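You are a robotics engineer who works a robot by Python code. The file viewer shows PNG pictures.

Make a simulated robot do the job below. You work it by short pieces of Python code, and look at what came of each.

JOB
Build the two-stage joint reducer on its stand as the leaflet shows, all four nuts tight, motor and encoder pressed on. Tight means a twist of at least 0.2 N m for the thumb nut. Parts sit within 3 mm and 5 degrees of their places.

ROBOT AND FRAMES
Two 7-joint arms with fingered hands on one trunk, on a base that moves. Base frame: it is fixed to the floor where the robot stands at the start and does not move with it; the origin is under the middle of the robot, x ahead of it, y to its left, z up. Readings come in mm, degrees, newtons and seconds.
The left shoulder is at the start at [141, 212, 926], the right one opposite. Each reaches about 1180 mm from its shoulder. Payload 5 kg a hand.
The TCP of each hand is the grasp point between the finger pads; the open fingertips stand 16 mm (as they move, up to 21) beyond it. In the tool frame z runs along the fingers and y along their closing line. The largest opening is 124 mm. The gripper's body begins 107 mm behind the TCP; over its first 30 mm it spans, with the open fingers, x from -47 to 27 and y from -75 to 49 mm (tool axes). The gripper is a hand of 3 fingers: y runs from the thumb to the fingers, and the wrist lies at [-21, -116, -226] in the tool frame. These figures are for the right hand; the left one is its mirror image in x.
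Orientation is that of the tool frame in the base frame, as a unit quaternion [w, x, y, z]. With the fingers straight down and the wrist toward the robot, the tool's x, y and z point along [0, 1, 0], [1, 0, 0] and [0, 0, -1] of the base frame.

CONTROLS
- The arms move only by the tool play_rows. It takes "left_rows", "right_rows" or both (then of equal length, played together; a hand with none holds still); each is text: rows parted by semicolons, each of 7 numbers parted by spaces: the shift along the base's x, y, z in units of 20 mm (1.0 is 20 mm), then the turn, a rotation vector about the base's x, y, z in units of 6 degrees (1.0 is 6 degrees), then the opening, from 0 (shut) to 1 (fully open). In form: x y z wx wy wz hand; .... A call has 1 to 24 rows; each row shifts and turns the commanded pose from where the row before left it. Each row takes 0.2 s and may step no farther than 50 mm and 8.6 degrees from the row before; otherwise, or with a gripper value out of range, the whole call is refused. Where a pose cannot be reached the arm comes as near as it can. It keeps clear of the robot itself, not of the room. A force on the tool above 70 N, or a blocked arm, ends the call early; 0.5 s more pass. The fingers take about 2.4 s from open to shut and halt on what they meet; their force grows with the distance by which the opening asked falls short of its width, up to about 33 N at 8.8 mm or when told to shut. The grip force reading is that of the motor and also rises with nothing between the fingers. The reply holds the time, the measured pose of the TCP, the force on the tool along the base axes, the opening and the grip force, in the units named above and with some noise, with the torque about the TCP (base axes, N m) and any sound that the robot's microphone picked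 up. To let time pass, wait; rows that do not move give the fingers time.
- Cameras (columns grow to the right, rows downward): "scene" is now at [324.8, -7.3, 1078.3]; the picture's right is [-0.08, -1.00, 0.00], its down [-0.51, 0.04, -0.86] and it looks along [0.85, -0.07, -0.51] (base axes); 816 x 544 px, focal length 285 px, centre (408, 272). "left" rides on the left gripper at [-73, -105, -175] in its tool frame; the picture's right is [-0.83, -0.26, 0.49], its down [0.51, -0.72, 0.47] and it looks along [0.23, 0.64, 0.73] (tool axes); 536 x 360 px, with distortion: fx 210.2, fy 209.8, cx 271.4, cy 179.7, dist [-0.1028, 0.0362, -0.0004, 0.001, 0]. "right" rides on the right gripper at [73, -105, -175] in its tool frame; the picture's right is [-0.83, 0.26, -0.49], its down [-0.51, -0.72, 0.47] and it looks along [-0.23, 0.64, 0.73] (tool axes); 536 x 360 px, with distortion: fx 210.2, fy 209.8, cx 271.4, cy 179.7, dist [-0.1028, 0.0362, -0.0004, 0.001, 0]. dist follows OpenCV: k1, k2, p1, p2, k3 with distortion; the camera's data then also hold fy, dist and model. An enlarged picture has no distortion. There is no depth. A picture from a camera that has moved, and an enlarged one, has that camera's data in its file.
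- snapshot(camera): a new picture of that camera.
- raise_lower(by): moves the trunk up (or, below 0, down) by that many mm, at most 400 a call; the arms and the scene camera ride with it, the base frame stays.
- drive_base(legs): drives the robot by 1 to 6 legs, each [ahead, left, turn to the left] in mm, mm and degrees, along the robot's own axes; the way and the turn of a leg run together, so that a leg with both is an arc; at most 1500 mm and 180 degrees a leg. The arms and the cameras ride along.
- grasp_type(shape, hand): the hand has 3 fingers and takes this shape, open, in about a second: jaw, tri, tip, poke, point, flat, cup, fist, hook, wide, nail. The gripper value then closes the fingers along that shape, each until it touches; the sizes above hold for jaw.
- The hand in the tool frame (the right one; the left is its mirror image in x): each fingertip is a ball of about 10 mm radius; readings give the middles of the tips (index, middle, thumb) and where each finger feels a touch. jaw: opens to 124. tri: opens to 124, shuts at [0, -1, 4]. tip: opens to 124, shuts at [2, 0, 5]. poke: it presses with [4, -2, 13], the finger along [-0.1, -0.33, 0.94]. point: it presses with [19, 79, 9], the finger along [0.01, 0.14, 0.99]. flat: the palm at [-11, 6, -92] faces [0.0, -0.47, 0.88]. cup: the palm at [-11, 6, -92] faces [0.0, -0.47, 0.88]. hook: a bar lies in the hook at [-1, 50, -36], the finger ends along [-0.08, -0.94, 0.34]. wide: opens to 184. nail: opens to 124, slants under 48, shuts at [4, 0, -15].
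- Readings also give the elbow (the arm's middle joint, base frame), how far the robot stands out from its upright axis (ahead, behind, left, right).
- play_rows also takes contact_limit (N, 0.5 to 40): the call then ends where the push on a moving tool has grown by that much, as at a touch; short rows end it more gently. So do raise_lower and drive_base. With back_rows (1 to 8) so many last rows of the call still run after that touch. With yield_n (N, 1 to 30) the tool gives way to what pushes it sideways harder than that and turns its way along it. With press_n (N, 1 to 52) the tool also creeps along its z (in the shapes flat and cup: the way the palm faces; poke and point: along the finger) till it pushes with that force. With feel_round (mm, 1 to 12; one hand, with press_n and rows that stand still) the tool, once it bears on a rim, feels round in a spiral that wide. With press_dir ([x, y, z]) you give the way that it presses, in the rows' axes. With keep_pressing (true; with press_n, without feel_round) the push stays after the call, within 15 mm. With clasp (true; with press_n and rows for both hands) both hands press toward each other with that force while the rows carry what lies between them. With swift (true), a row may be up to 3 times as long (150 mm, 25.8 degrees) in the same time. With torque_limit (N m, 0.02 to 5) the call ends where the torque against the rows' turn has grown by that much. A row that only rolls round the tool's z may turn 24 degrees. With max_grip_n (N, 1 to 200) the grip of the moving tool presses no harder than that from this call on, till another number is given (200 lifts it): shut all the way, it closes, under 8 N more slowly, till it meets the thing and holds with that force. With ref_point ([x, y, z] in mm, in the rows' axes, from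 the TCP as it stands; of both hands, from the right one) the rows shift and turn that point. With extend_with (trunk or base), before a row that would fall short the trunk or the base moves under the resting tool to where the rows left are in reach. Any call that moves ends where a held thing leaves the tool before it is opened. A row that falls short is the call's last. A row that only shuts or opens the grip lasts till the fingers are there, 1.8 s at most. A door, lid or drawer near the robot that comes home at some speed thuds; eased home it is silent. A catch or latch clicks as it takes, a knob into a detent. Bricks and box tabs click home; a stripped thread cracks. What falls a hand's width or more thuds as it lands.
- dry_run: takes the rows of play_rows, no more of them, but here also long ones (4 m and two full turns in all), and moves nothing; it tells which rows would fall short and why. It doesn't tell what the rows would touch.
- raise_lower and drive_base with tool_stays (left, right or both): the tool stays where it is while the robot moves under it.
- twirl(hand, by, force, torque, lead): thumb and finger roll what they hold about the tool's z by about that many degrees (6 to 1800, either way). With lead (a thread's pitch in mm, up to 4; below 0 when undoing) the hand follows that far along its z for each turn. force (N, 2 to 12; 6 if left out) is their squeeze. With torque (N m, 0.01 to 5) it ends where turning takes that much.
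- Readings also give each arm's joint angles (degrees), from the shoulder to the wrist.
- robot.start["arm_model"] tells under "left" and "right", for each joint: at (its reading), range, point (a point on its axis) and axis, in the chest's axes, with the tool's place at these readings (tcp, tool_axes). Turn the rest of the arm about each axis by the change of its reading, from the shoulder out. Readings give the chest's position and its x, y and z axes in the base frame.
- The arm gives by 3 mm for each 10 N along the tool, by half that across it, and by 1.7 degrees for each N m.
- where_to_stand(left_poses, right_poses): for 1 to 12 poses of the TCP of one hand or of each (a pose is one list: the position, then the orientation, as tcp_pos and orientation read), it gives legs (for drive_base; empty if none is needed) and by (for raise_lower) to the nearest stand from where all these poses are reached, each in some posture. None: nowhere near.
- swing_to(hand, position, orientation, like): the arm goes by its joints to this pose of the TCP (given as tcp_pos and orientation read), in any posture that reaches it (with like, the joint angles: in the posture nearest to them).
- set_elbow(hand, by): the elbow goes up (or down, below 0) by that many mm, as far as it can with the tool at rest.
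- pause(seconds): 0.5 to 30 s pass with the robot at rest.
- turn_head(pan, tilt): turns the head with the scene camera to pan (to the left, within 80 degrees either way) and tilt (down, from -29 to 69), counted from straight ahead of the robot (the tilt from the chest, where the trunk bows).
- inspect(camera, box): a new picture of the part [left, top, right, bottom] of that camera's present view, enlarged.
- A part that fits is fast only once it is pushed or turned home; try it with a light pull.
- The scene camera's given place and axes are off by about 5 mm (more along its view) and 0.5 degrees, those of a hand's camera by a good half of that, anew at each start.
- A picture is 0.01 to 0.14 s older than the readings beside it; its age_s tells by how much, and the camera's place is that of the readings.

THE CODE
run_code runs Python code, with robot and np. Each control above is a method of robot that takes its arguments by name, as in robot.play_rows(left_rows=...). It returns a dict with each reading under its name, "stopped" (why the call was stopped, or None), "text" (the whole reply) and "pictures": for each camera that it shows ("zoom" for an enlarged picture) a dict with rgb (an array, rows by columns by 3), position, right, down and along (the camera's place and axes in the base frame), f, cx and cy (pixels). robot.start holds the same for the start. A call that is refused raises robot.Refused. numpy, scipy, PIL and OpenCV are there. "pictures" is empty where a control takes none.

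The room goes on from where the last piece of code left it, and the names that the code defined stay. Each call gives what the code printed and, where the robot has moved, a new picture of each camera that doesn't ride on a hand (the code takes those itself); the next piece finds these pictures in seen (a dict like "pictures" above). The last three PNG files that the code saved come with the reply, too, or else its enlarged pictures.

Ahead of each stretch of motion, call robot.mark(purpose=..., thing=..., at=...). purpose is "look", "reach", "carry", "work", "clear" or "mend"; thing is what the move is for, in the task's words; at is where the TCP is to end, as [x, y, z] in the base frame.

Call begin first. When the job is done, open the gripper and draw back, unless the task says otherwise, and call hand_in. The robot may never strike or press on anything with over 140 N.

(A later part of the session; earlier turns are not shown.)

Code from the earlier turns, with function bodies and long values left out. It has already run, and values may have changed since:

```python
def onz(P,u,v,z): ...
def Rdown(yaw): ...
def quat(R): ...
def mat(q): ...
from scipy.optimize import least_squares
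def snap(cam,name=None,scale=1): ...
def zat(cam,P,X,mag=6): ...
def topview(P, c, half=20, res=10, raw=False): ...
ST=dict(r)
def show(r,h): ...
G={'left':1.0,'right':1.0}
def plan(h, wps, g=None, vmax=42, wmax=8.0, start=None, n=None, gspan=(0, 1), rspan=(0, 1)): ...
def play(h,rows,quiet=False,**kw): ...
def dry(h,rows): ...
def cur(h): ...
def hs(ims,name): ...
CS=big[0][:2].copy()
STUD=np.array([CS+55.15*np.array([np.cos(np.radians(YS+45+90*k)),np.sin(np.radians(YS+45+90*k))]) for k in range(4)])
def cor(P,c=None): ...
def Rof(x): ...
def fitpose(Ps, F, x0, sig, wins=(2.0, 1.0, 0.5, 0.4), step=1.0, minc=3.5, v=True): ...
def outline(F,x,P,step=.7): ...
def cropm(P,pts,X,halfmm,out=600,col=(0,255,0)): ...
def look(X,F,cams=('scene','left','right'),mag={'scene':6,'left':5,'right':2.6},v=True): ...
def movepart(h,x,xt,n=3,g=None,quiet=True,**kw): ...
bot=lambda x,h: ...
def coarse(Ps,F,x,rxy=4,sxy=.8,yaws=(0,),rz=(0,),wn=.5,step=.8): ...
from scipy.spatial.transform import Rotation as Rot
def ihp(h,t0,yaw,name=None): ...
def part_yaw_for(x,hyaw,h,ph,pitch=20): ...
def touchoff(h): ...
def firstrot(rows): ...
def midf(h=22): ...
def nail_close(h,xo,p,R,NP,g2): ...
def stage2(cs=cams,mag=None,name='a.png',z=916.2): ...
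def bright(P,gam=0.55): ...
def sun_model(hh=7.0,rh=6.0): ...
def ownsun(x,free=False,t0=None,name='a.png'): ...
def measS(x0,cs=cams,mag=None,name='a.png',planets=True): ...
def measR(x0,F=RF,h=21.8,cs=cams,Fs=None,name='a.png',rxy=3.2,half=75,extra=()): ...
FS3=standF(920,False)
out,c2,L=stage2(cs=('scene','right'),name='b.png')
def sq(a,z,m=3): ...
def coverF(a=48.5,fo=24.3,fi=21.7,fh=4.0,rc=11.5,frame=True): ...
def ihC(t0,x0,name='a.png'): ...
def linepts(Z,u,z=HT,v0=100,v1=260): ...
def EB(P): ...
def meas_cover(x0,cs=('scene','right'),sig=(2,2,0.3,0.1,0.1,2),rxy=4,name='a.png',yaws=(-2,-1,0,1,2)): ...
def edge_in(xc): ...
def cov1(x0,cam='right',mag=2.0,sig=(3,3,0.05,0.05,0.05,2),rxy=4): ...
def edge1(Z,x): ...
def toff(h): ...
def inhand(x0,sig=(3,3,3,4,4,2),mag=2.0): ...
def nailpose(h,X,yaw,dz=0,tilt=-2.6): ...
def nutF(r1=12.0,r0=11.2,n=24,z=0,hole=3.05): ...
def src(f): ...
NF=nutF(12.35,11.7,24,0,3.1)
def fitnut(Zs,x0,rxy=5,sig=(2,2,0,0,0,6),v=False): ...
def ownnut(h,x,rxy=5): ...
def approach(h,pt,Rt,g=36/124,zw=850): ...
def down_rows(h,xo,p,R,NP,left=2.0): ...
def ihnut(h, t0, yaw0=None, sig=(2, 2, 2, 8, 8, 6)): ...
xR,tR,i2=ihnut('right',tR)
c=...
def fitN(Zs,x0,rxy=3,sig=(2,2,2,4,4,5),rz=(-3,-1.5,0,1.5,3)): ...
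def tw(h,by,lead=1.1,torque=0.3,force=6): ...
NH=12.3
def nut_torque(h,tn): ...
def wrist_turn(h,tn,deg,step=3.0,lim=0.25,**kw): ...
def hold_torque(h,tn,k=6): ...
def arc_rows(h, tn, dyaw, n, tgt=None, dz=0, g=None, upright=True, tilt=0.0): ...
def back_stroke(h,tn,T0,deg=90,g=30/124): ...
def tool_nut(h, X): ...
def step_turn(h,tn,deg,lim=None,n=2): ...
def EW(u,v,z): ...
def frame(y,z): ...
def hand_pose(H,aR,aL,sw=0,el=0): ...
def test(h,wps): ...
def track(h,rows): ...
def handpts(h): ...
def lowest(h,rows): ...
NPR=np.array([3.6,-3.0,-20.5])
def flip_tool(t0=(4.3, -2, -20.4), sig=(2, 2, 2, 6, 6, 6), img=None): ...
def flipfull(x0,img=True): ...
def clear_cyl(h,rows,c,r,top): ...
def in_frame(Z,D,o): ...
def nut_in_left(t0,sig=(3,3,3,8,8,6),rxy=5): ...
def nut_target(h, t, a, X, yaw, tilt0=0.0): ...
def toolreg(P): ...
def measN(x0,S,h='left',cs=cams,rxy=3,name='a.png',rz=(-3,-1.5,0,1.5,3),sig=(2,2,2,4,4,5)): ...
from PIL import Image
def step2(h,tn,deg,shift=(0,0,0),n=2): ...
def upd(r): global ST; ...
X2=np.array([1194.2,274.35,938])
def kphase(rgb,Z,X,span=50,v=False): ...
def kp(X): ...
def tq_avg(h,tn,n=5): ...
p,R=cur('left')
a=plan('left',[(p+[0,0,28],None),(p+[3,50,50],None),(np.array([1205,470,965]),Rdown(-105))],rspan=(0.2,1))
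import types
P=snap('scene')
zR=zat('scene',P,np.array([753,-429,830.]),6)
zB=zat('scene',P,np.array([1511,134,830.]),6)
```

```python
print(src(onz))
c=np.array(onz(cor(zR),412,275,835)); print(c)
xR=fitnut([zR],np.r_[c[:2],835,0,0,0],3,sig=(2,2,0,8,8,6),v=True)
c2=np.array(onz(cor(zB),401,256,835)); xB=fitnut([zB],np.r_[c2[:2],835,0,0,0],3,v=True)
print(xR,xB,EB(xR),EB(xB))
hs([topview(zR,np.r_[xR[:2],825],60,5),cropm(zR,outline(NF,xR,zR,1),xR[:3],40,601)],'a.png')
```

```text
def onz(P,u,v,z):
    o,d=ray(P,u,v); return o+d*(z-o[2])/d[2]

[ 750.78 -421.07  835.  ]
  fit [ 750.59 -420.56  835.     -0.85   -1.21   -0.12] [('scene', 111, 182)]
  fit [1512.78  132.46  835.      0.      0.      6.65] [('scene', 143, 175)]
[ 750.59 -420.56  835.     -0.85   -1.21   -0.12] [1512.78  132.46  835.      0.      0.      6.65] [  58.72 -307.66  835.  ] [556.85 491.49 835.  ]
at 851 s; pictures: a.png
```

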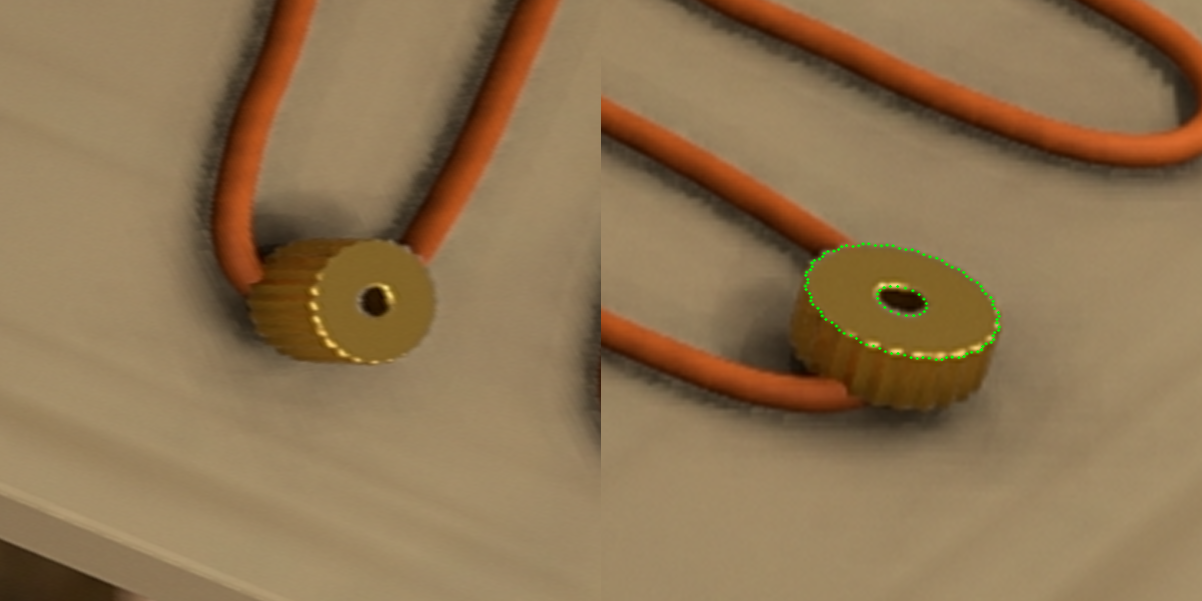

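```python
AM=robot.start['arm_model']; print(AM['right'])
```

```text
{'at': [161.52, 54.03, -57.54, 108.05, 92.25, -115.17, 52.91], 'range': [[-66.0, 170.0], [-23.0, 147.0], [-147.0, 147.0], [2.0, 144.0], [-164.0, 164.0], [-115.0, 115.0], [-172.0, 172.0]], 'point': [[20.0, -128.0, 0.0], [20.0, -211.7, 0.0], [46.7, -327.9, 79.9], [98.6, -581.1, 295.8], [54.2, -501.3, 409.5], [-46.7, -284.5, 591.1], [7.7, -284.5, 582.7]], 'axis': [[0.0, -1.0, 0.0], [0.9484, 0.0, -0.317], [0.1862, -0.8094, 0.557], [-0.9379, -0.3152, -0.1446], [-0.3359, 0.7219, 0.605], [0.1231, -0.6032, 0.788], [0.988, 0.0, -0.1543]], 'slides': [False, False, False, False, False, False, False], 'tcp': [193.4, -263.1, 509.9], 'tool_axes': [[0.0, 1.0, 0.0001], [0.7179, -0.0001, 0.6962], [0.6962, 0.0001, -0.7179]]}
at 851 s; pictures: none, as the robot has not moved
```

```python
def FK(h,q,pts=False):
    m=AM[h]; Rm=np.eye(3); t=np.zeros(3); J=[]
    for i in range(7):
        a=np.array(m['axis'][i]); c=np.array(m['point'][i]); J.append(Rm@c+t)
        Ri=Rot.from_rotvec(a/np.linalg.norm(a)*np.radians(q[i]-m['at'][i])).as_matrix()
        t=t+Rm@(c-Ri@c); Rm=Rm@Ri
    C=np.array(ST['chest axes']).T; o=np.array(ST['chest position'])
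    p=C@(Rm@np.array(m['tcp'])+t)+o; R=C@Rm@np.array(m['tool_axes']).T
    return (p,R,np.array(J)@C.T+o) if pts else (p,R)
q0=np.array(ST['right_joint angles']); print(FK('right',q0),ST['right_tcp_pos'],mat(ST['right_orientation']))
def IK(h,p,R,like,w=0.3):
    lo,hi=np.array(AM[h]['range']).T
    f=lambda q:(lambda pp,RR:np.r_[pp-p,Rot.from_matrix(RR@R.T).as_rotvec()*300,(q-like)*w*0.1])(*FK(h,q))
    s=least_squares(f,np.clip(like,lo+1,hi-1),bounds=(lo,hi)); return s.x,np.abs(f(s.x)[:6]).max()
for tgt,yaw in (([750,-420,900],-22),([1164,202,920],50),([1122,304,920],35)):
    q,e=IK('right',np.array(tgt,float),Rdown(yaw),np.array([125,50,-85,100,110,-62,-30.])); print(tgt,q,e)
q1,_=IK('right',np.array([750,-420,900.]),Rdown(-22),np.array([125,50,-85,100,110,-62,-30.]))
HP=handpts('right')
for s in np.linspace(0,1,11):
    p,R=FK('right',q0+(q1-q0)*s); W_=HP@R.T+p; E=np.array([EB(w) for w in W_])
    print(round(s,1),p.round(),EB(p).round(),'max u',E[:,0].max().round(),'min z',W_[:,2].min().round())
```

```text
(array([1248.62,   40.52,  950.66]), array([[-0.89,  0.46,  0.03],
       [ 0.46,  0.88,  0.04],
       [-0.  ,  0.05, -1.  ]])) [1251.6, 39.5, 951.0] [[-0.89  0.46  0.02]
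 [ 0.46  0.88  0.04]
 [-0.    0.05 -1.  ]]
[750, -420, 900] [121.37 117.08 -90.47 112.7   91.77 -50.46  -2.96] 0.012107679937068605
[1164, 202, 920] [122.63  43.15 -88.06 117.71  86.62 -54.62   5.7 ] 0.013734767706872831
[1122, 304, 920] [115.95  33.41 -81.17 127.91  63.93 -68.96  41.91] 0.02227533768658782
0.0 [1249.   41.  951.] [347. 307. 951.] max u 409.0 min z 953.0
0.1 [1250.   22.  988.] [355. 291. 988.] max u 396.0 min z 970.0
0.2 [1256.  -22. 1033.] [ 377.  252. 1033.] max u 414.0 min z 997.0
0.3 [1257.  -94. 1071.] [ 405.  185. 1071.] max u 437.0 min z 1025.0
0.4 [1242. -189. 1093.] [ 427.   92. 1093.] max u 452.0 min z 1041.0
0.5 [1203. -291. 1092.] [ 429.  -18. 1092.] max u 450.0 min z 1039.0
0.6 [1137. -383. 1066.] [ 403. -127. 1066.] max u 426.0 min z 1017.0
0.7 [1050. -448. 1022.] [ 346. -220. 1022.] max u 379.0 min z 983.0
0.8 [ 949. -476.  972.] [ 263. -284.  972.] max u 309.0 min z 946.0
0.9 [ 846. -465.  928.] [ 163. -313.  928.] max u 221.0 min z 918.0
1.0 [ 750. -420.  900.] [  58. -307.  900.] max u 128.0 min z 906.0
at 851 s; pictures: none, as the robot has not moved
```

```python
pg,Rg=nailpose('right',xR[:3],-23)
print(pg)
robot.mark(purpose='reach',thing='third thumb nut',at=list(pg))
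q1,e=IK('right',pg+[0,0,60],Rg,np.array([125,50,-85,100,110,-62,-30.]))
r=upd(robot.swing_to(hand='right',position=list(pg+[0,0,60]),orientation=list(quat(Rg)),like=list(q1)))
show(r,'right')
xo,p,R,im=ownnut('right',xR,rxy=9)
hs([im],'a.png'); Image.fromarray(snap('right')['rgb']).save('b.png')
```

```text
[ 752.97 -425.05  814.16]
t 856.5 stop: None | pos [ 751.  -425.3  874.5] yaw -22.9 z [0.045, -0.021, -0.999] F [-0.4, 0.3, 0.9] T [0.0, -0.01, 0.02] w 35.5 gf 0.0
   tips [[4.3, 27.8, -14.0], [-13.1, -3.3, -57.7], [3.3, -29.4, -15.5]] joints [115.6, 117.5, -91.6, 112.8, 91.5, -41.0, -2.5]
  fit [ 748.65 -418.78  835.     -0.85   -1.21    0.9 ] [('right', 125, 160)]
right nut [ 748.65 -418.78  835.     -0.85   -1.21    0.9 ] in tool [ 2.43 -8.92 38.77]
at 857 s; pictures: scene, a.png, b.png
```

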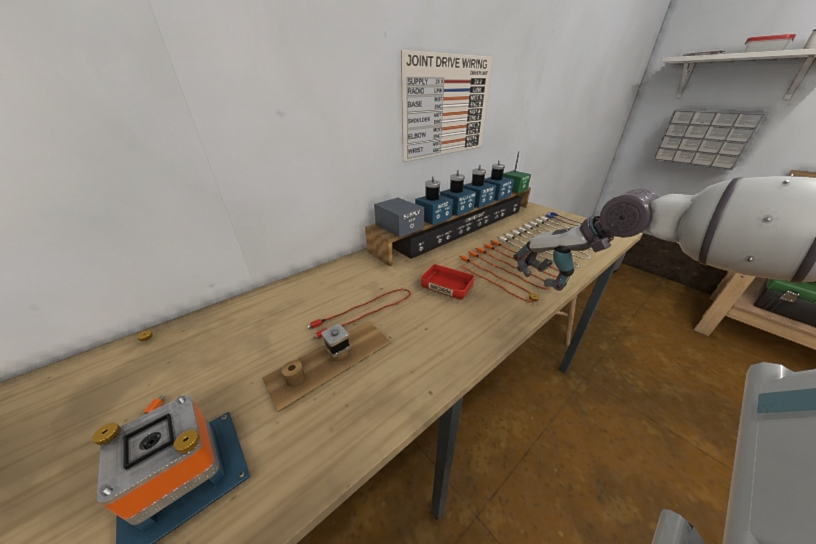

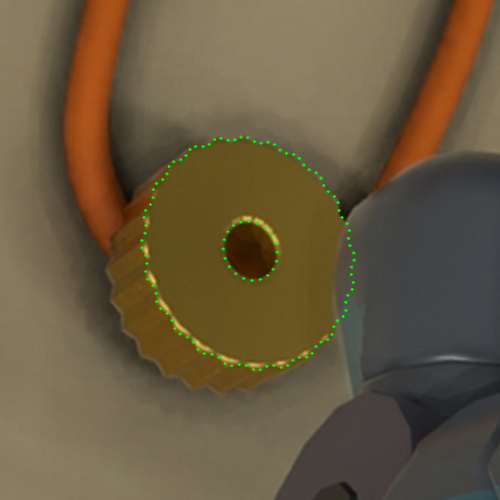

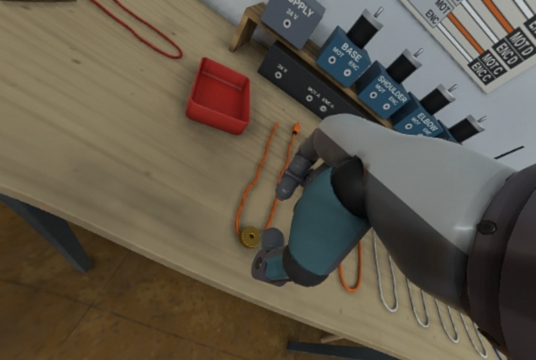

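```python
print(NPR,G)
d=xo[:3]-R@NPR-p; d[2]+=3.0
a=plan('right',[(p+[d[0],d[1],d[2]*0.55],None),(p+d,None)],vmax=14,start=(p,R))
print(len(a),d)
r=play('right',a,quiet=True)
xo,p,R,im=ownnut('right',xo,rxy=3)
hs([im],'a.png'); print(ST['right_ft_force'],ST['right_tcp_pos'])
```

```text
[  3.6  -3.  -20.5] {'left': 0.2661290322580645, 'right': 0.2903225806451613}
6 [ -3.34   0.01 -56.48]
  fit [ 748.36 -417.24  835.     -0.85   -1.21    0.63] [('right', 132, 177)]
right nut [ 748.36 -417.24  835.     -0.85   -1.21    0.63] in tool [  4.59  -4.02 -18.96]
[0.1, 0.2, -0.3] [750.8, -425.0, 816.3]
at 858 s; pictures: scene, a.png
```

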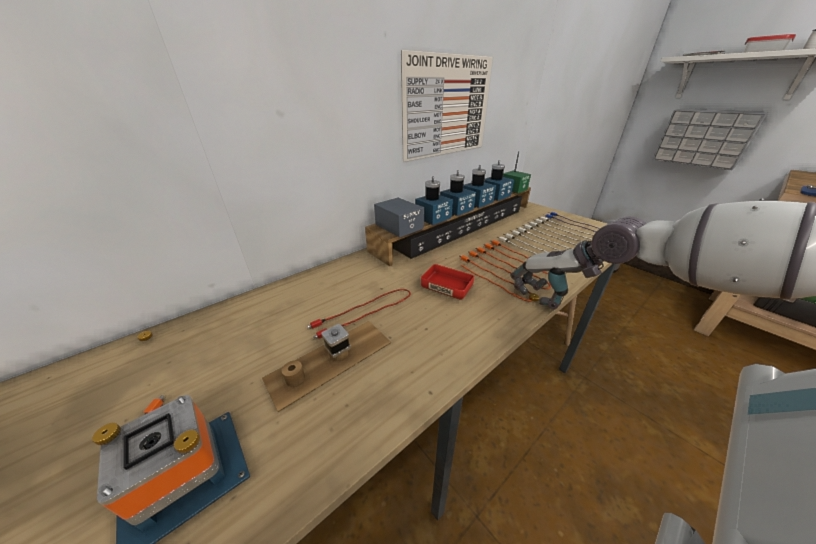

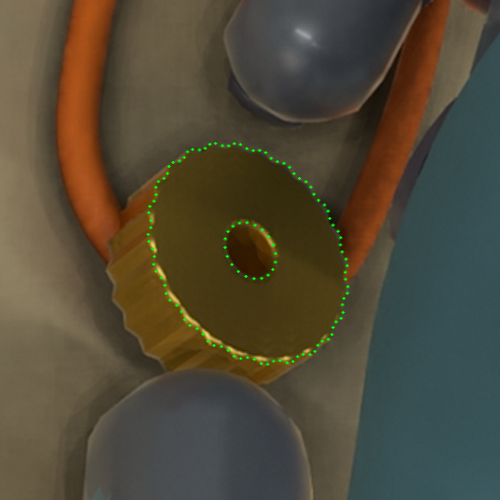

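```python
r=upd(robot.turn_head(pan=-4.5,tilt=31))
r=nail_close('right',xo,p,R,NPR,17.3/124)
print(ST['right_grip_width'],ST['right_finger_force'],ST.get('right_touch'))
robot.mark(purpose='carry',thing='third thumb nut to the far right stud',at=[1166,199,921])
g=G['right']
r=play('right',[[0,0,.15,0,0,0,g],[0,0,.35,0,0,0,g],[0,0,.4,0,0,0,g]],max_grip_n=200)
xh,th,im=ihnut('right',NPR)
hs([im],'a.png')
```

```text
touch-tip idx [ 4.9 -5.1 10. ] thumb [-0.8  0.5 11.9] gf 0.1 w 35.7 tips [  4.3  27.8 -14. ] [  3.5 -29.3 -17.4]
touch-tip idx [ 0.5 -7.7  3. ] thumb [0.1 2.3 7. ] gf 11.8 w 22.2 tips [  5.1  19.  -15.5] [  2.3 -22.3 -16.8]
22.2 11.8 [[5.6, 11.3, -12.5], None, [2.4, -20.0, -9.8]]
t 863.2 stop: None | pos [ 749.2 -424.1  830.8] yaw -23.0 z [0.041, -0.023, -0.999] F [0.8, 0.0, 0.6] T [0.03, 0.0, 0.02] w 18.0 gf 3.7
   tips [[4.8, 18.7, -13.6], [-12.8, -4.0, -69.9], [2.8, -21.3, -17.4]] joints [113.9, 116.8, -96.1, 112.3, 89.8, -35.1, -2.4]
   > right_touch: [[6.1, 10.6, -14.9], -, [2.0, -14.3, -16.1]]
   > right joints allow a turn about the tool's z of: [160.0, -180.0]
  fit [ 747.53 -416.3   850.56    0.97    1.05    4.87] [('right', 143, 157)]
right nut [ 747.53 -416.3   850.56    0.97    1.05    4.87] in tool [  3.09  -2.44 -20.6 ]
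at 863 s; pictures: scene, a.png
```

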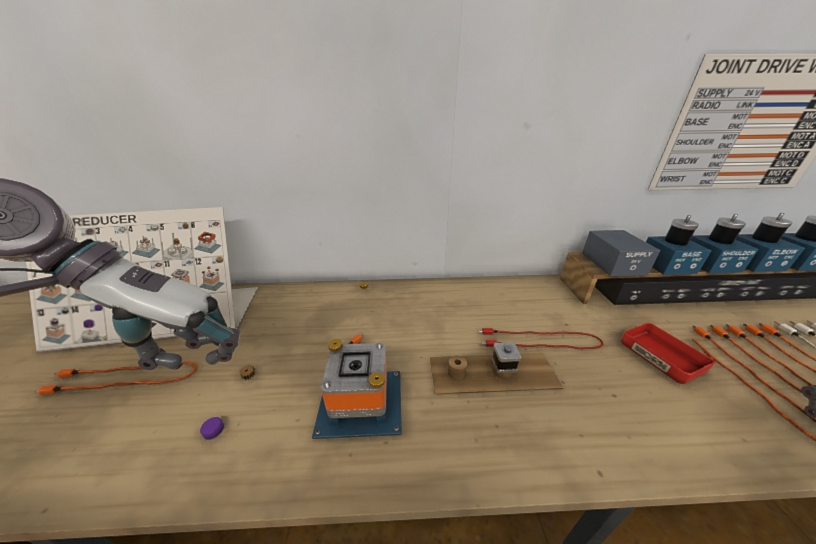

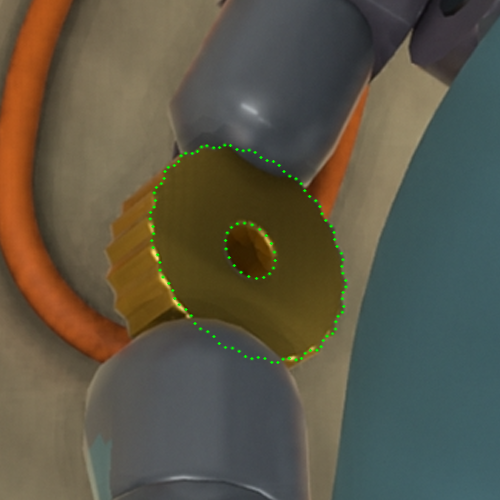

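```python
S3=np.r_[STUD[3],934.5]
p,R=cur('right'); ax=R.T@Rof(xh)[:,2]
axm=(ax+np.array([0,0,-1.0]))/np.linalg.norm(ax+np.array([0,0,-1.0]))
pt,Rt=nut_target('right',th,axm,S3+[0,0,20],52)
print(pt,ax)
a=plan('right',[(p+[15,25,50],None),(np.array([930,-150,950]),None),(pt+[-45,-68,22],None),(pt+[-6,-9,10],None),(pt,Rt)],vmax=44,rspan=(0.05,0.85))
print(len(a),lowest('right',a))
if dry('right',a):
    r=play('right',a)
    xn,tn=measN(np.r_[S3+[0,0,20],0,0,0],S3,h='right',cs=('scene','right','left'),rxy=4)
```

```text
[1169.26  202.71  934.02] [-0.01  0.07 -1.  ]
27 [835, 844, 859, 876, 888, 901, 913, 925, 934, 942, 948, 951, 953, 954, 955, 956, 957, 958, 958, 959, 959, 958, 955, 950, 946, 939, 937]
t 869.6 stop: None | pos [1169.3  198.1  933.1] yaw 51.8 z [0.022, 0.028, -0.999] F [0.4, -0.6, -0.1] T [-0.06, -0.03, -0.02] w 17.8 gf 1.7
   tips [[4.8, 18.7, -13.6], [-12.0, -3.5, -62.8], [2.7, -22.7, -16.0]] joints [116.7, 43.3, -78.9, 117.1, 87.2, -58.8, 1.6]
   > right_touch: [[4.8, 9.9, -13.9], -, [1.5, -14.3, -15.6]]
   > right joints allow a turn about the tool's z of: [190.0, -180.0]
  fit [1166.37  200.58  954.77    0.04    0.11    3.82] [('scene', 116, 161), ('right', 116, 159), ('left', 65, 150)]
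screws [3, 3, 2] bottom [1166.35  200.59  942.47] off [ 1.57 -1.6 ] in tool [  2.86  -2.95 -19.58]
at 870 s; pictures: scene, a.png
```

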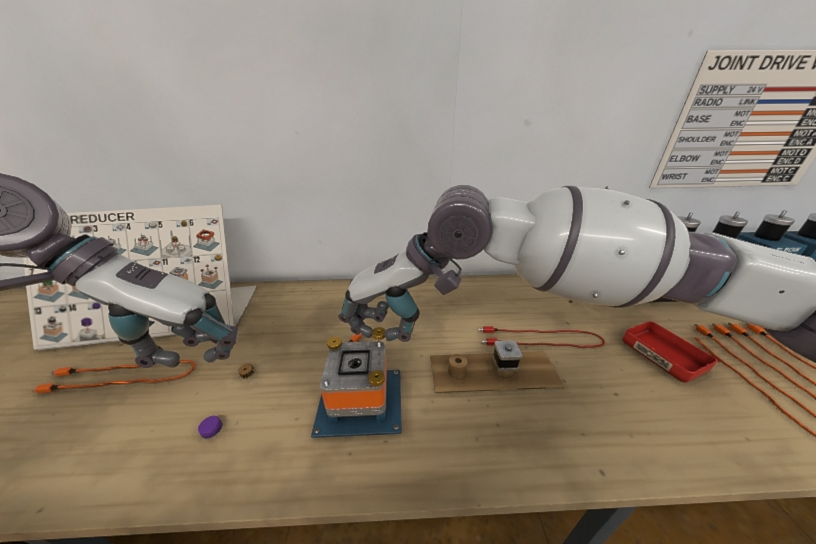

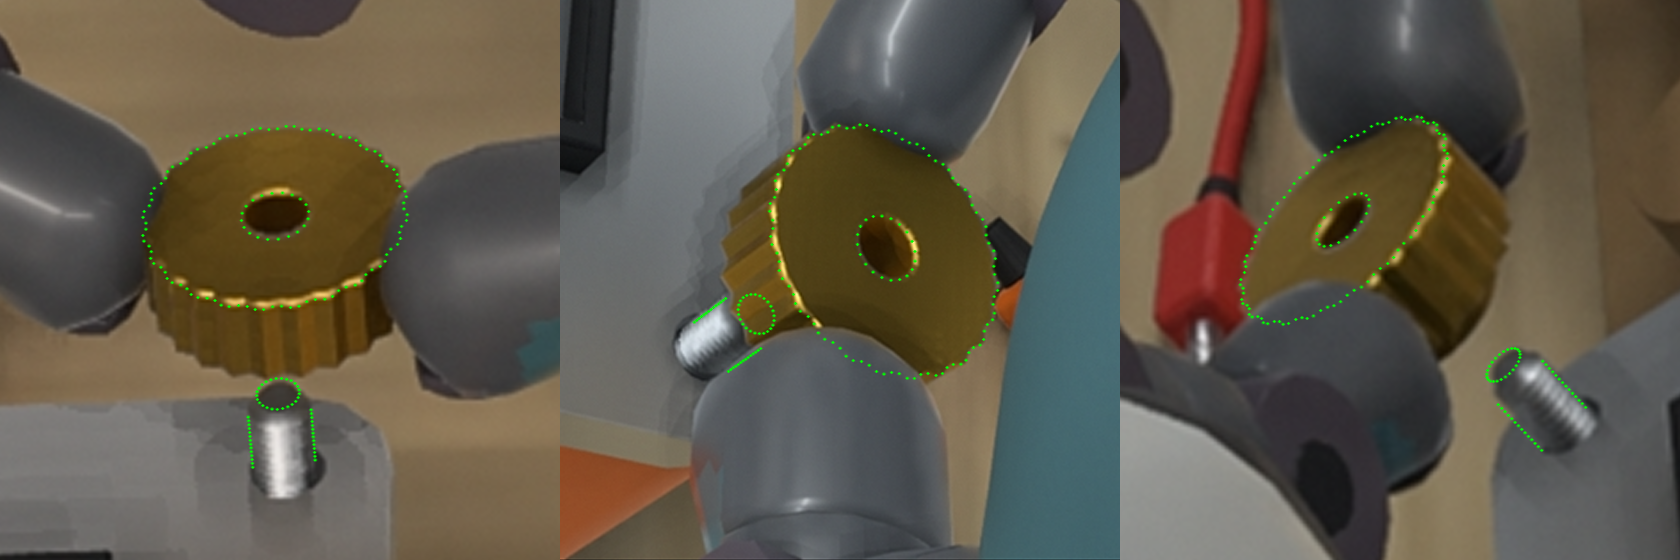

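```python
r=movepart('right',xn,np.r_[S3[:2],949.0,xn[3:]],n=2)
xn,tn=measN(np.r_[S3[:2],949.0,xn[3:]],S3,h='right',cs=('scene','right','left'),rxy=2.5,rz=(-1.5,0,1.5))
off=bot(xn,NH)[:2]-S3[:2]
print(ST['right_finger_force'],ST['right_ft_force'])
if np.linalg.norm(off)<0.9:
    g=G['right']
    r=play('right',[[-off[0]/20,-off[1]/20,-0.08,0,0,0,g]]+[[0,0,-0.11,0,0,0,g]]*3,contact_limit=2)
    xn,tn=measN(np.r_[S3[:2],942.1,xn[3:]],S3,h='right',cs=('scene','right','left'),rxy=2,name='b.png')
```

```text
fit [1165.06  201.7   950.36   -0.5     0.6     4.02] [('scene', 99, 167), ('right', 121, 156), ('left', 104, 150)]
screws [3, 3, 2] bottom [1164.93  201.6   938.06] off [ 0.15 -0.6 ] in tool [  2.82  -2.84 -19.23]
2.4 [1.0, 1.1, -0.2]
t 871.9 stop: stopped in row 4 (right hand): the force on the tool changed by as much as was asked; the commanded pose now lies on the row's line, as far along as the tool got | pos [1167.   200.8  921. ] yaw 51.8 z [0.025, 0.029, -0.999] F [0.2, 0.8, 0.1] T [0.04, 0.0, 0.01] w 17.9 gf 2.8
   tips [[4.8, 18.7, -13.6], [-12.0, -3.5, -62.8], [2.7, -22.7, -16.0]] joints [115.6, 43.4, -79.3, 117.5, 85.9, -58.1, 1.9]
   > right_touch: [[5.4, 9.8, -14.0], -, [1.8, -13.4, -16.5]]
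   > right joints allow a turn about the tool's z of: [150.0, -180.0]
   > stopped in row 4 (right hand): the force on the tool changed by as much as was asked; the commanded pose now lies on the row's line, as far along as the tool got
  fit [1164.71  202.39  942.35    0.68    1.21    4.2 ] [('scene', 129, 163), ('right', 138, 156), ('left', 81, 150)]
screws [3, 3, 2] bottom [1164.45  202.54  930.05] off [-0.32  0.34] in tool [  2.46  -2.7  -19.76]
at 872 s; pictures: scene, a.png, b.png
```

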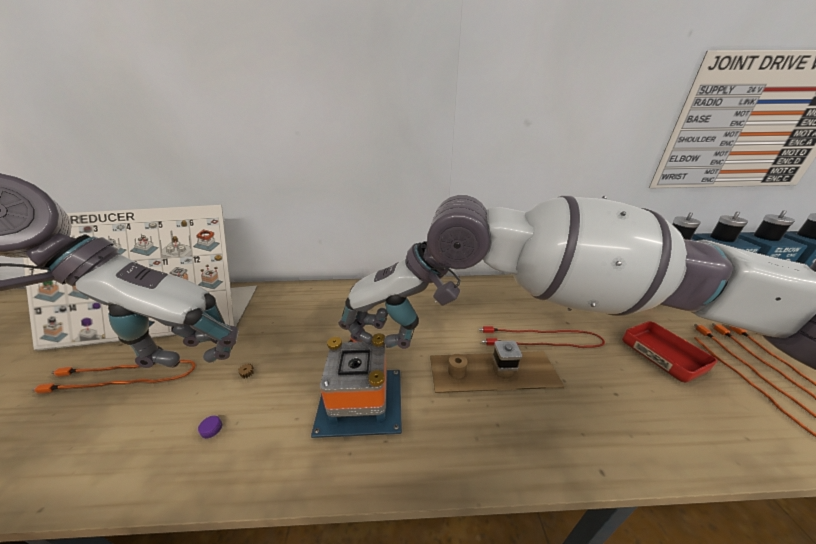

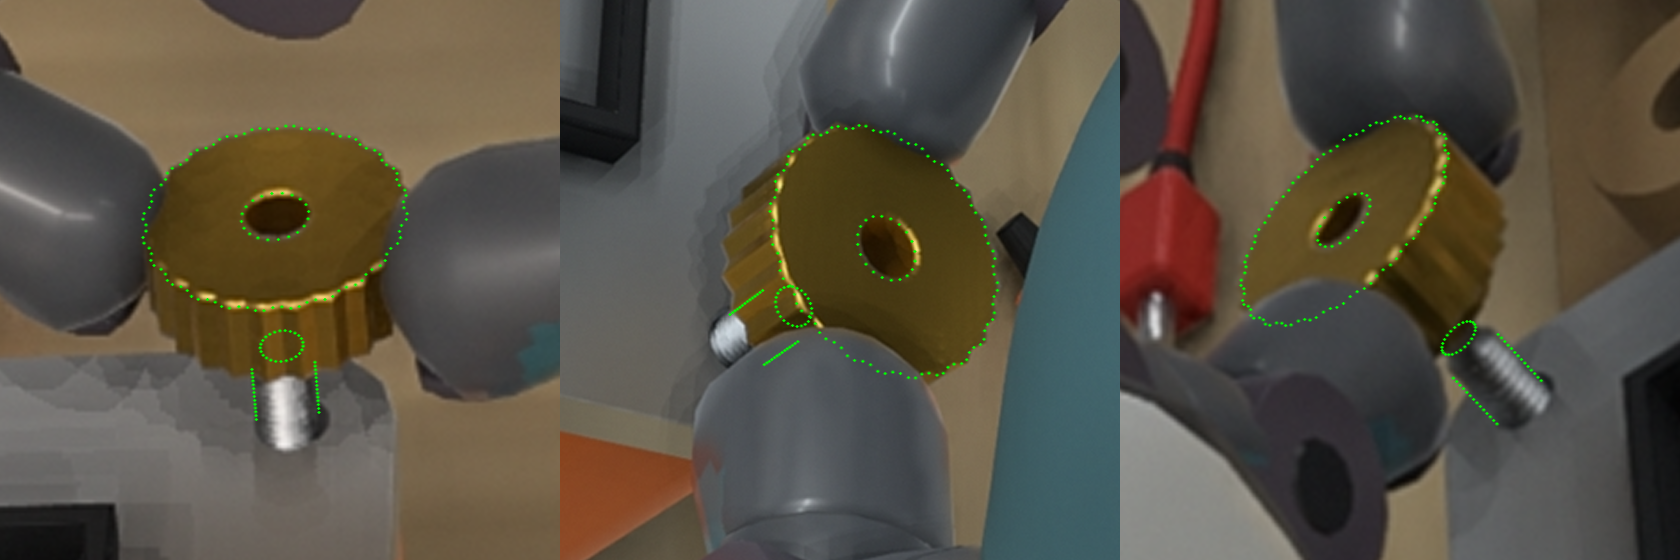

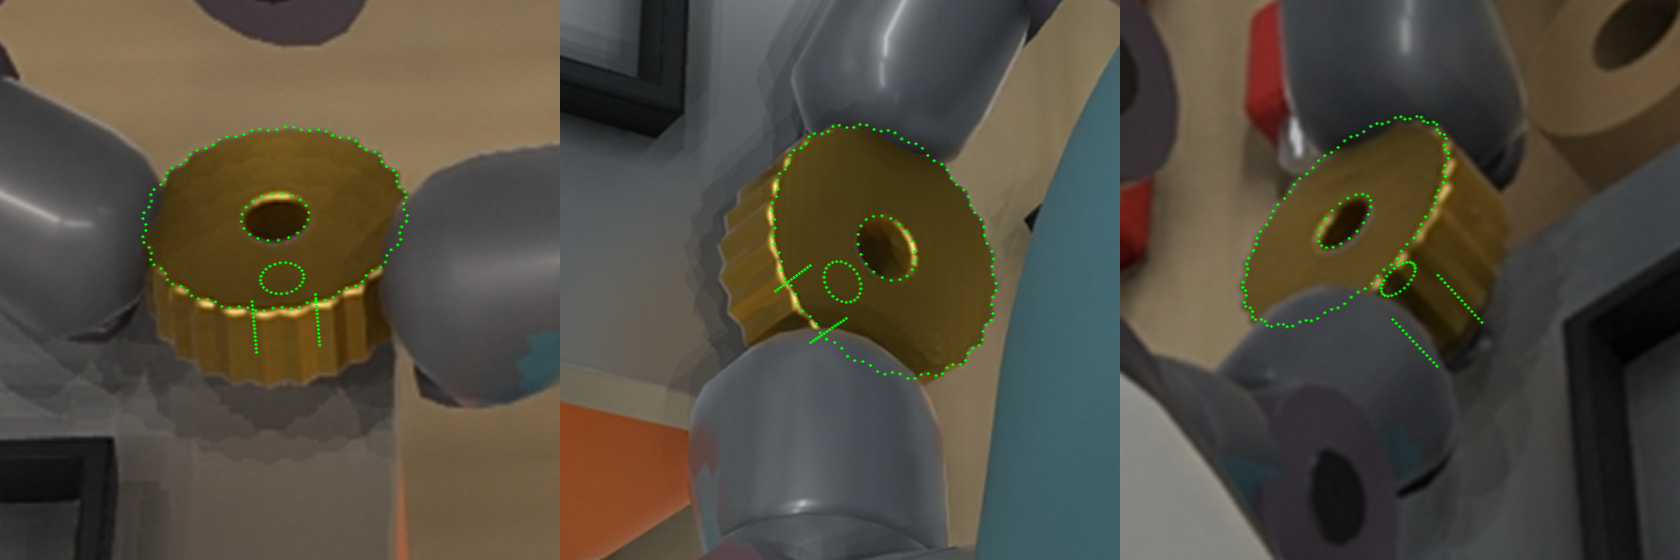

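```python
robot.mark(purpose='work',thing='screw the third thumb nut down',at=[1167,201,918.5])
a=arc_rows('right',tn,2,2,tgt=[3.4,-2.4,-19.7])
r=play('right',a,quiet=True)
r=tw('right',1000,lead=1.05,torque=0.15,force=7)
xn,tn=measN(np.r_[S3[:2],938.5,0,0,0],S3,h='right',cs=('scene','right','left'),rxy=1.2)
print(ST['right_fingertips'])
```

```text
>> fingers rolled : 1000.0
   >> strokes : 30
{'stopped': None, 'time_s': 939.0, 'fingers rolled': 1000.0, 'strokes': 30}
[1166.3, 204.6, 919.1] [0.5, 0.1, -1.0] [0.0, -0.01, -0.03] 26.4 None
  fit [1164.62  202.27  938.16    1.44    0.29    6.15] [('scene', 22, 38), ('right', 117, 143), ('left', 109, 161)]
screws [3, 3, 2] bottom [1164.55  202.58  925.86] off [-0.22  0.38] in tool [ -4.37  -1.69 -17.88]
[[3.2, 23.0, -13.9], [-13.0, -3.9, -57.4], [2.5, -24.6, -15.8]]
at 939 s; pictures: scene, a.png
```

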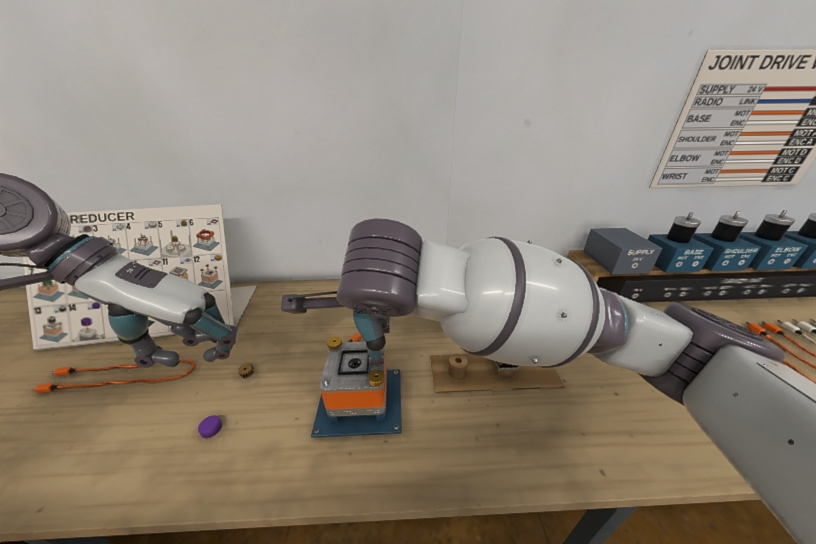

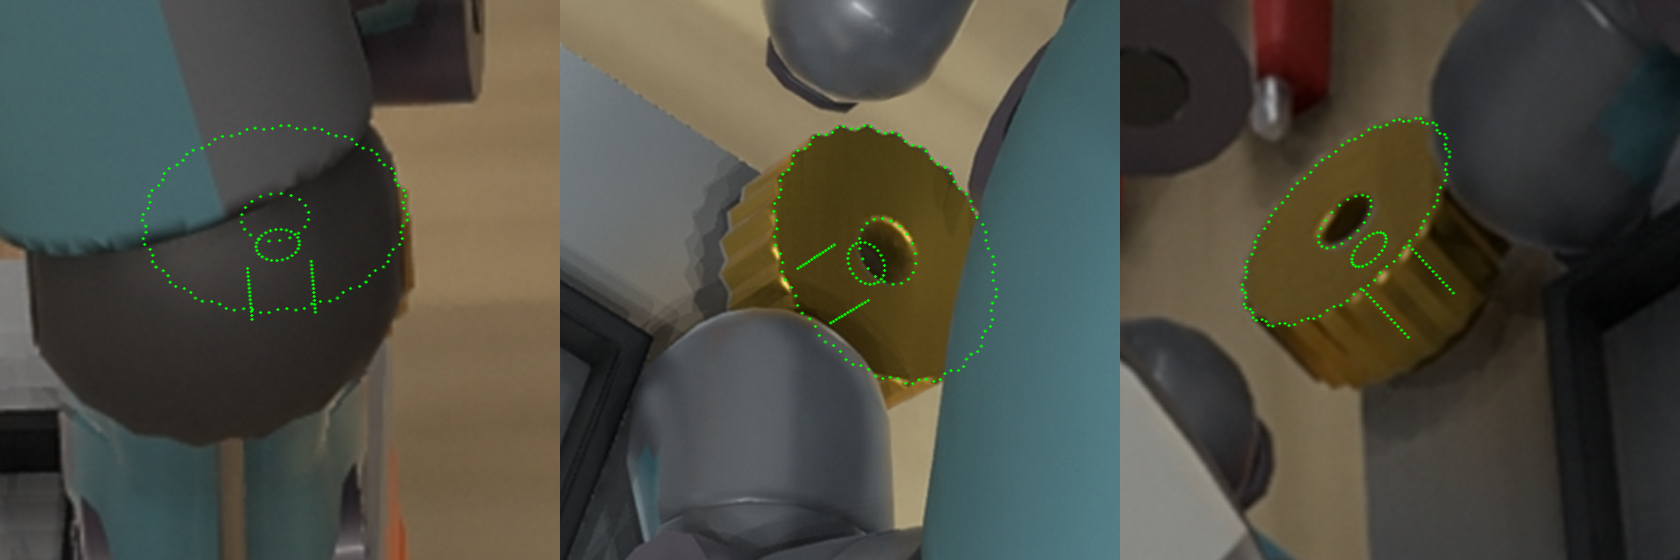

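```python
show(r,'right'); print(r['text'][-400:])
Image.fromarray(zat('left',snap('left'),np.r_[CS[:2],930],3.5)['rgb']).save('a.png')
Image.fromarray(zat('right',snap('right'),np.r_[S3[:2],930],2.5)['rgb']).save('b.png')
```

```text
t 939.0 stop: None | pos [1166.3  204.6  919.1] yaw -19.4 z [0.0, -0.007, -1.0] F [0.5, 0.1, -1.0] T [0.0, -0.01, -0.03] w 26.4 gf 0.1
   tips [[3.2, 23.0, -13.9], [-13.0, -3.9, -57.4], [2.5, -24.6, -15.8]] joints [103.4, 29.2, -67.2, 126.6, 43.2, -107.5, 78.8]
   > left_mean force: [0.06, -0.08, 0.11]
   > right_mean force: [0.89, 2.9, -0.93]
   > fingers rolled: 1000.0
   > strokes: 30
 29.2, -67.2, 126.6, 43.2, -107.5, 78.8]
right_elbow: [889.3, -161.7, 993.7]
trunk travel left (down, up): [-326.0, 238.0]
robot x, y, heading: [563.0, 395.2, -19.8]
stands out: [711.0, 290.0, 752.0, 502.0]
chest position: [631.1, 374.7, 1145.7]
chest axes: [[0.7815, -0.2827, -0.5561], [0.3402, 0.9404, 0.0], [0.5229, -0.1892, 0.8311]]
head pan, tilt: [-4.5, 31.0]
fingers rolled: 1000.0
strokes: 30
at 939 s; pictures: a.png, b.png
```

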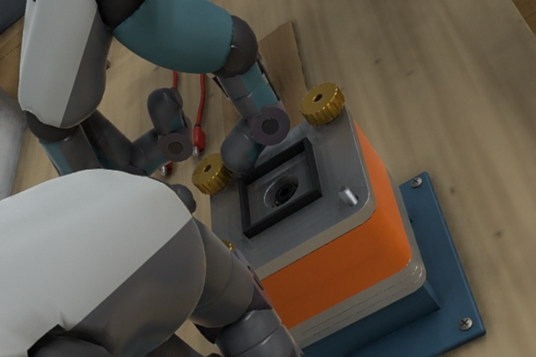

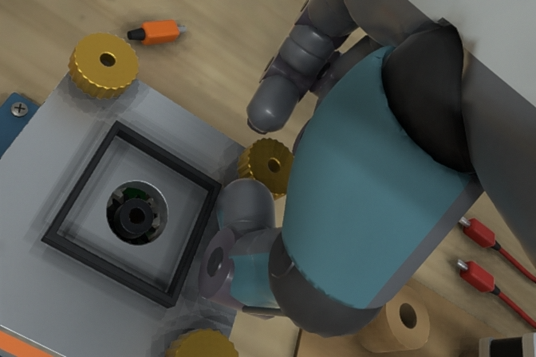

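```python
G['right']=26.4/124
robot.mark(purpose='work',thing='tighten the third thumb nut',at=[1168.5,202,918.5])
a=arc_rows('right',tn,74,10,tgt=[3.6,-2.2,-18.4],g=np.r_[[30/124]*10])
print(dry('right',a))
r=play('right',a,max_grip_n=200)
X3=np.r_[S3[:2],938.0]; X1=np.array([1092.7,231.7,938])
xn,tn=measN(np.r_[S3[:2],938.1,0,0,0],S3,h='right',cs=('scene','right','left'),rxy=1.2,rz=(-1,0,1))
print(kp(X3),'nut1',kp(X1),'nut2',kp(X2))
```

```text
True
t 941.5 stop: None | pos [1165.5  200.8  918.8] yaw 54.7 z [-0.003, -0.001, -1.0] F [1.2, 0.1, -0.8] T [-0.01, 0.02, 0.02] w 30.2 gf 0.0
   tips [[3.6, 25.5, -14.4], [-13.0, -3.9, -57.4], [3.0, -25.1, -15.9]] joints [101.9, 38.5, -62.1, 116.1, 81.9, -72.7, -2.7]
   > right joints allow a turn about the tool's z of: [160.0, -180.0]
  fit [1164.69  202.36  938.31    0.6     1.05    5.57] [('scene', 148, 178), ('right', 145, 176), ('left', 103, 178)]
screws [3, 3, 2] bottom [1164.47  202.49  926.02] off [-0.31  0.29] in tool [  1.58  -2.28 -18.58]
(6.19, 2.9, [-1.2, 1.4], 7) nut1 (-2.67, 6.8, [-0.6, 1.8], 7) nut2 (5.48, 9.9, [-1.1, 1.6], 8)
at 941 s; pictures: scene, a.png
```

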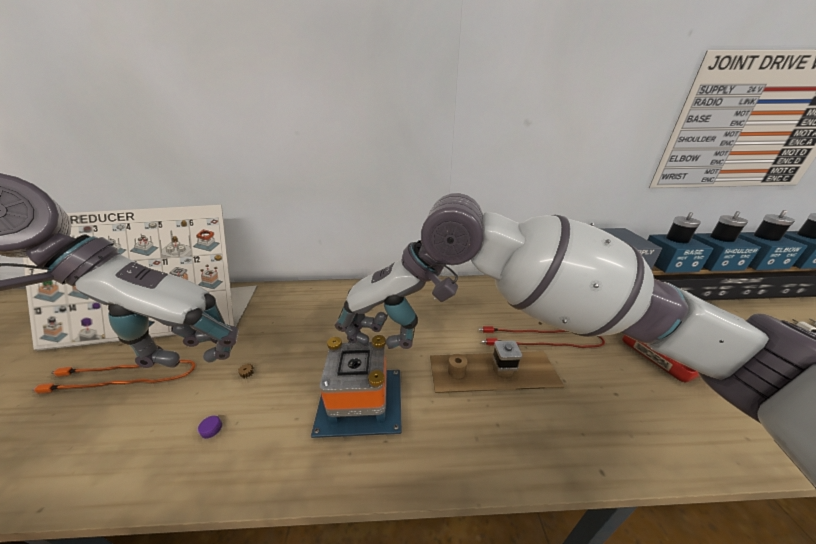

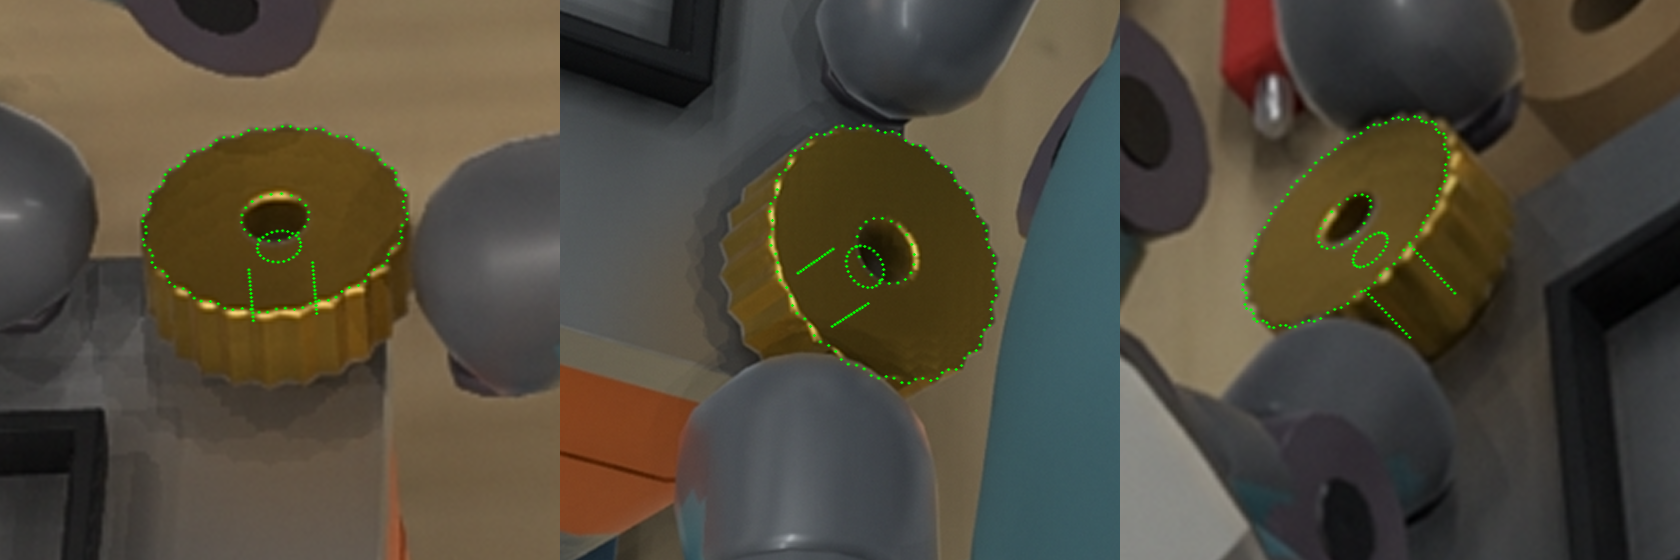

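```python
def yawfit(X,cs=('scene',)):
    L=look(np.r_[CS[:2],915],FS3,cams=cs,mag={'scene':4,'left':2.0,'right':2.0},v=False); Zs=[]
    for c in cs:
        z=zat(c,L[c+'0'],np.array(X[:3]),6); z['dc']=L[c+'0']['dc']; Zs.append(z)
    x=coarse(Zs,NF,np.r_[X[:3],0,0,0],rxy=0.6,sxy=0.3,yaws=np.arange(-7,8,1.0),wn=0.25,step=0.5)
    return fitpose(Zs,NF,x,(1,1,0,0,0,5),wins=(0.5,0.35),step=0.5,v=False)
print('nut2',yawfit(X2),'nut1',yawfit(X1),'nut3',yawfit(X3))
p,R=cur('right')
d=R@(tn-np.array([3.7,-2.2,-18.5]))
r=play('right',[[*(d/40),0,0,0,G['right']]]*2,quiet=True)
xn,tn=measN(xn,S3,h='right',cs=('scene','right','left'),rxy=1.0,rz=(-1,0,1))
if abs(tn[0]-3.7)<1.0:
    r=play('right',[[0,0,0,0,0,0,0]]*3,max_grip_n=20,quiet=True); show(r,'right'); print(kp(X3))
    for i in range(3):
        r,F=step2('right',tn,5); print('     phase',kp(X3))
        if nut_torque('right',tn)>=0.27 or np.linalg.norm(F[:2])>4 or r['stopped'] or ST['right_grip_width']<11: break
```

```text
nut2 [1193.59  274.38  938.      0.      0.      6.08] nut1 [1092.4   231.71  938.      0.      0.     -3.18] nut3 [1165.11  202.23  938.      0.      0.      5.22]
  fit [1164.74  202.29  938.35    0.35    1.21    5.57] [('scene', 153, 178), ('right', 155, 178), ('left', 111, 178)]
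screws [3, 3, 2] bottom [1164.48  202.36  926.05] off [-0.3   0.16] in tool [  3.67  -2.52 -18.57]
t 944.0 stop: None | pos [1168.2  198.6  918.5] yaw 54.5 z [-0.005, -0.003, -1.0] F [0.1, 0.1, 0.0] T [-0.01, 0.0, -0.05] w 18.0 gf 19.8
   tips [[5.4, 17.8, -15.2], [-12.1, -5.4, -69.5], [3.1, -20.7, -16.9]] joints [101.9, 38.3, -62.1, 115.8, 81.9, -72.8, -2.7]
   > left_mean force: [0.05, 0.05, 0.03]
   > right_mean force: [0.17, -0.07, 0.16]
   > right_touch: [[4.7, 10.0, -14.9], -, [2.1, -14.0, -15.7]]
   > right joints allow a turn about the tool's z of: [160.0, -180.0]
(-7.35, 7.2, [-1.2, 1.4], 8)
yaw 49.5 Ftool [ 0.3  -0.42  0.22] T [-0.01, 0.02, 0.0] Tz nut -0.001 w 17.9 [5.4, 17.8, -15.2] [2.2, -20.5, -16.5] [[5.2, 9.8, -15.5], None, [1.9, -13.3, -15.5]] None
     phase (4.59, 3.4, [-0.9, 0.9], 7)
yaw 44.7 Ftool [-0.38 -0.95 -0.38] T [-0.01, -0.03, 0.02] Tz nut 0.016 w 17.8 [5.4, 17.8, -15.2] [2.2, -20.5, -16.5] [[4.7, 9.9, -14.5], None, [2.4, -14.5, -15.9]] None
     phase (0.1, 4.5, [-1.4, 1.3], 7)
yaw 39.5 Ftool [-0.27 -0.69  0.1 ] T [0.0, 0.01, 0.01] Tz nut 0.007 w 17.8 [5.4, 17.8, -15.2] [2.2, -20.5, -16.5] [[4.5, 9.6, -14.9], None, [2.3, -14.9, -15.6]] None
     phase (-5.02, 4.5, [-1.1, 1.4], 7)
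at 948 s; pictures: scene, a.png
```

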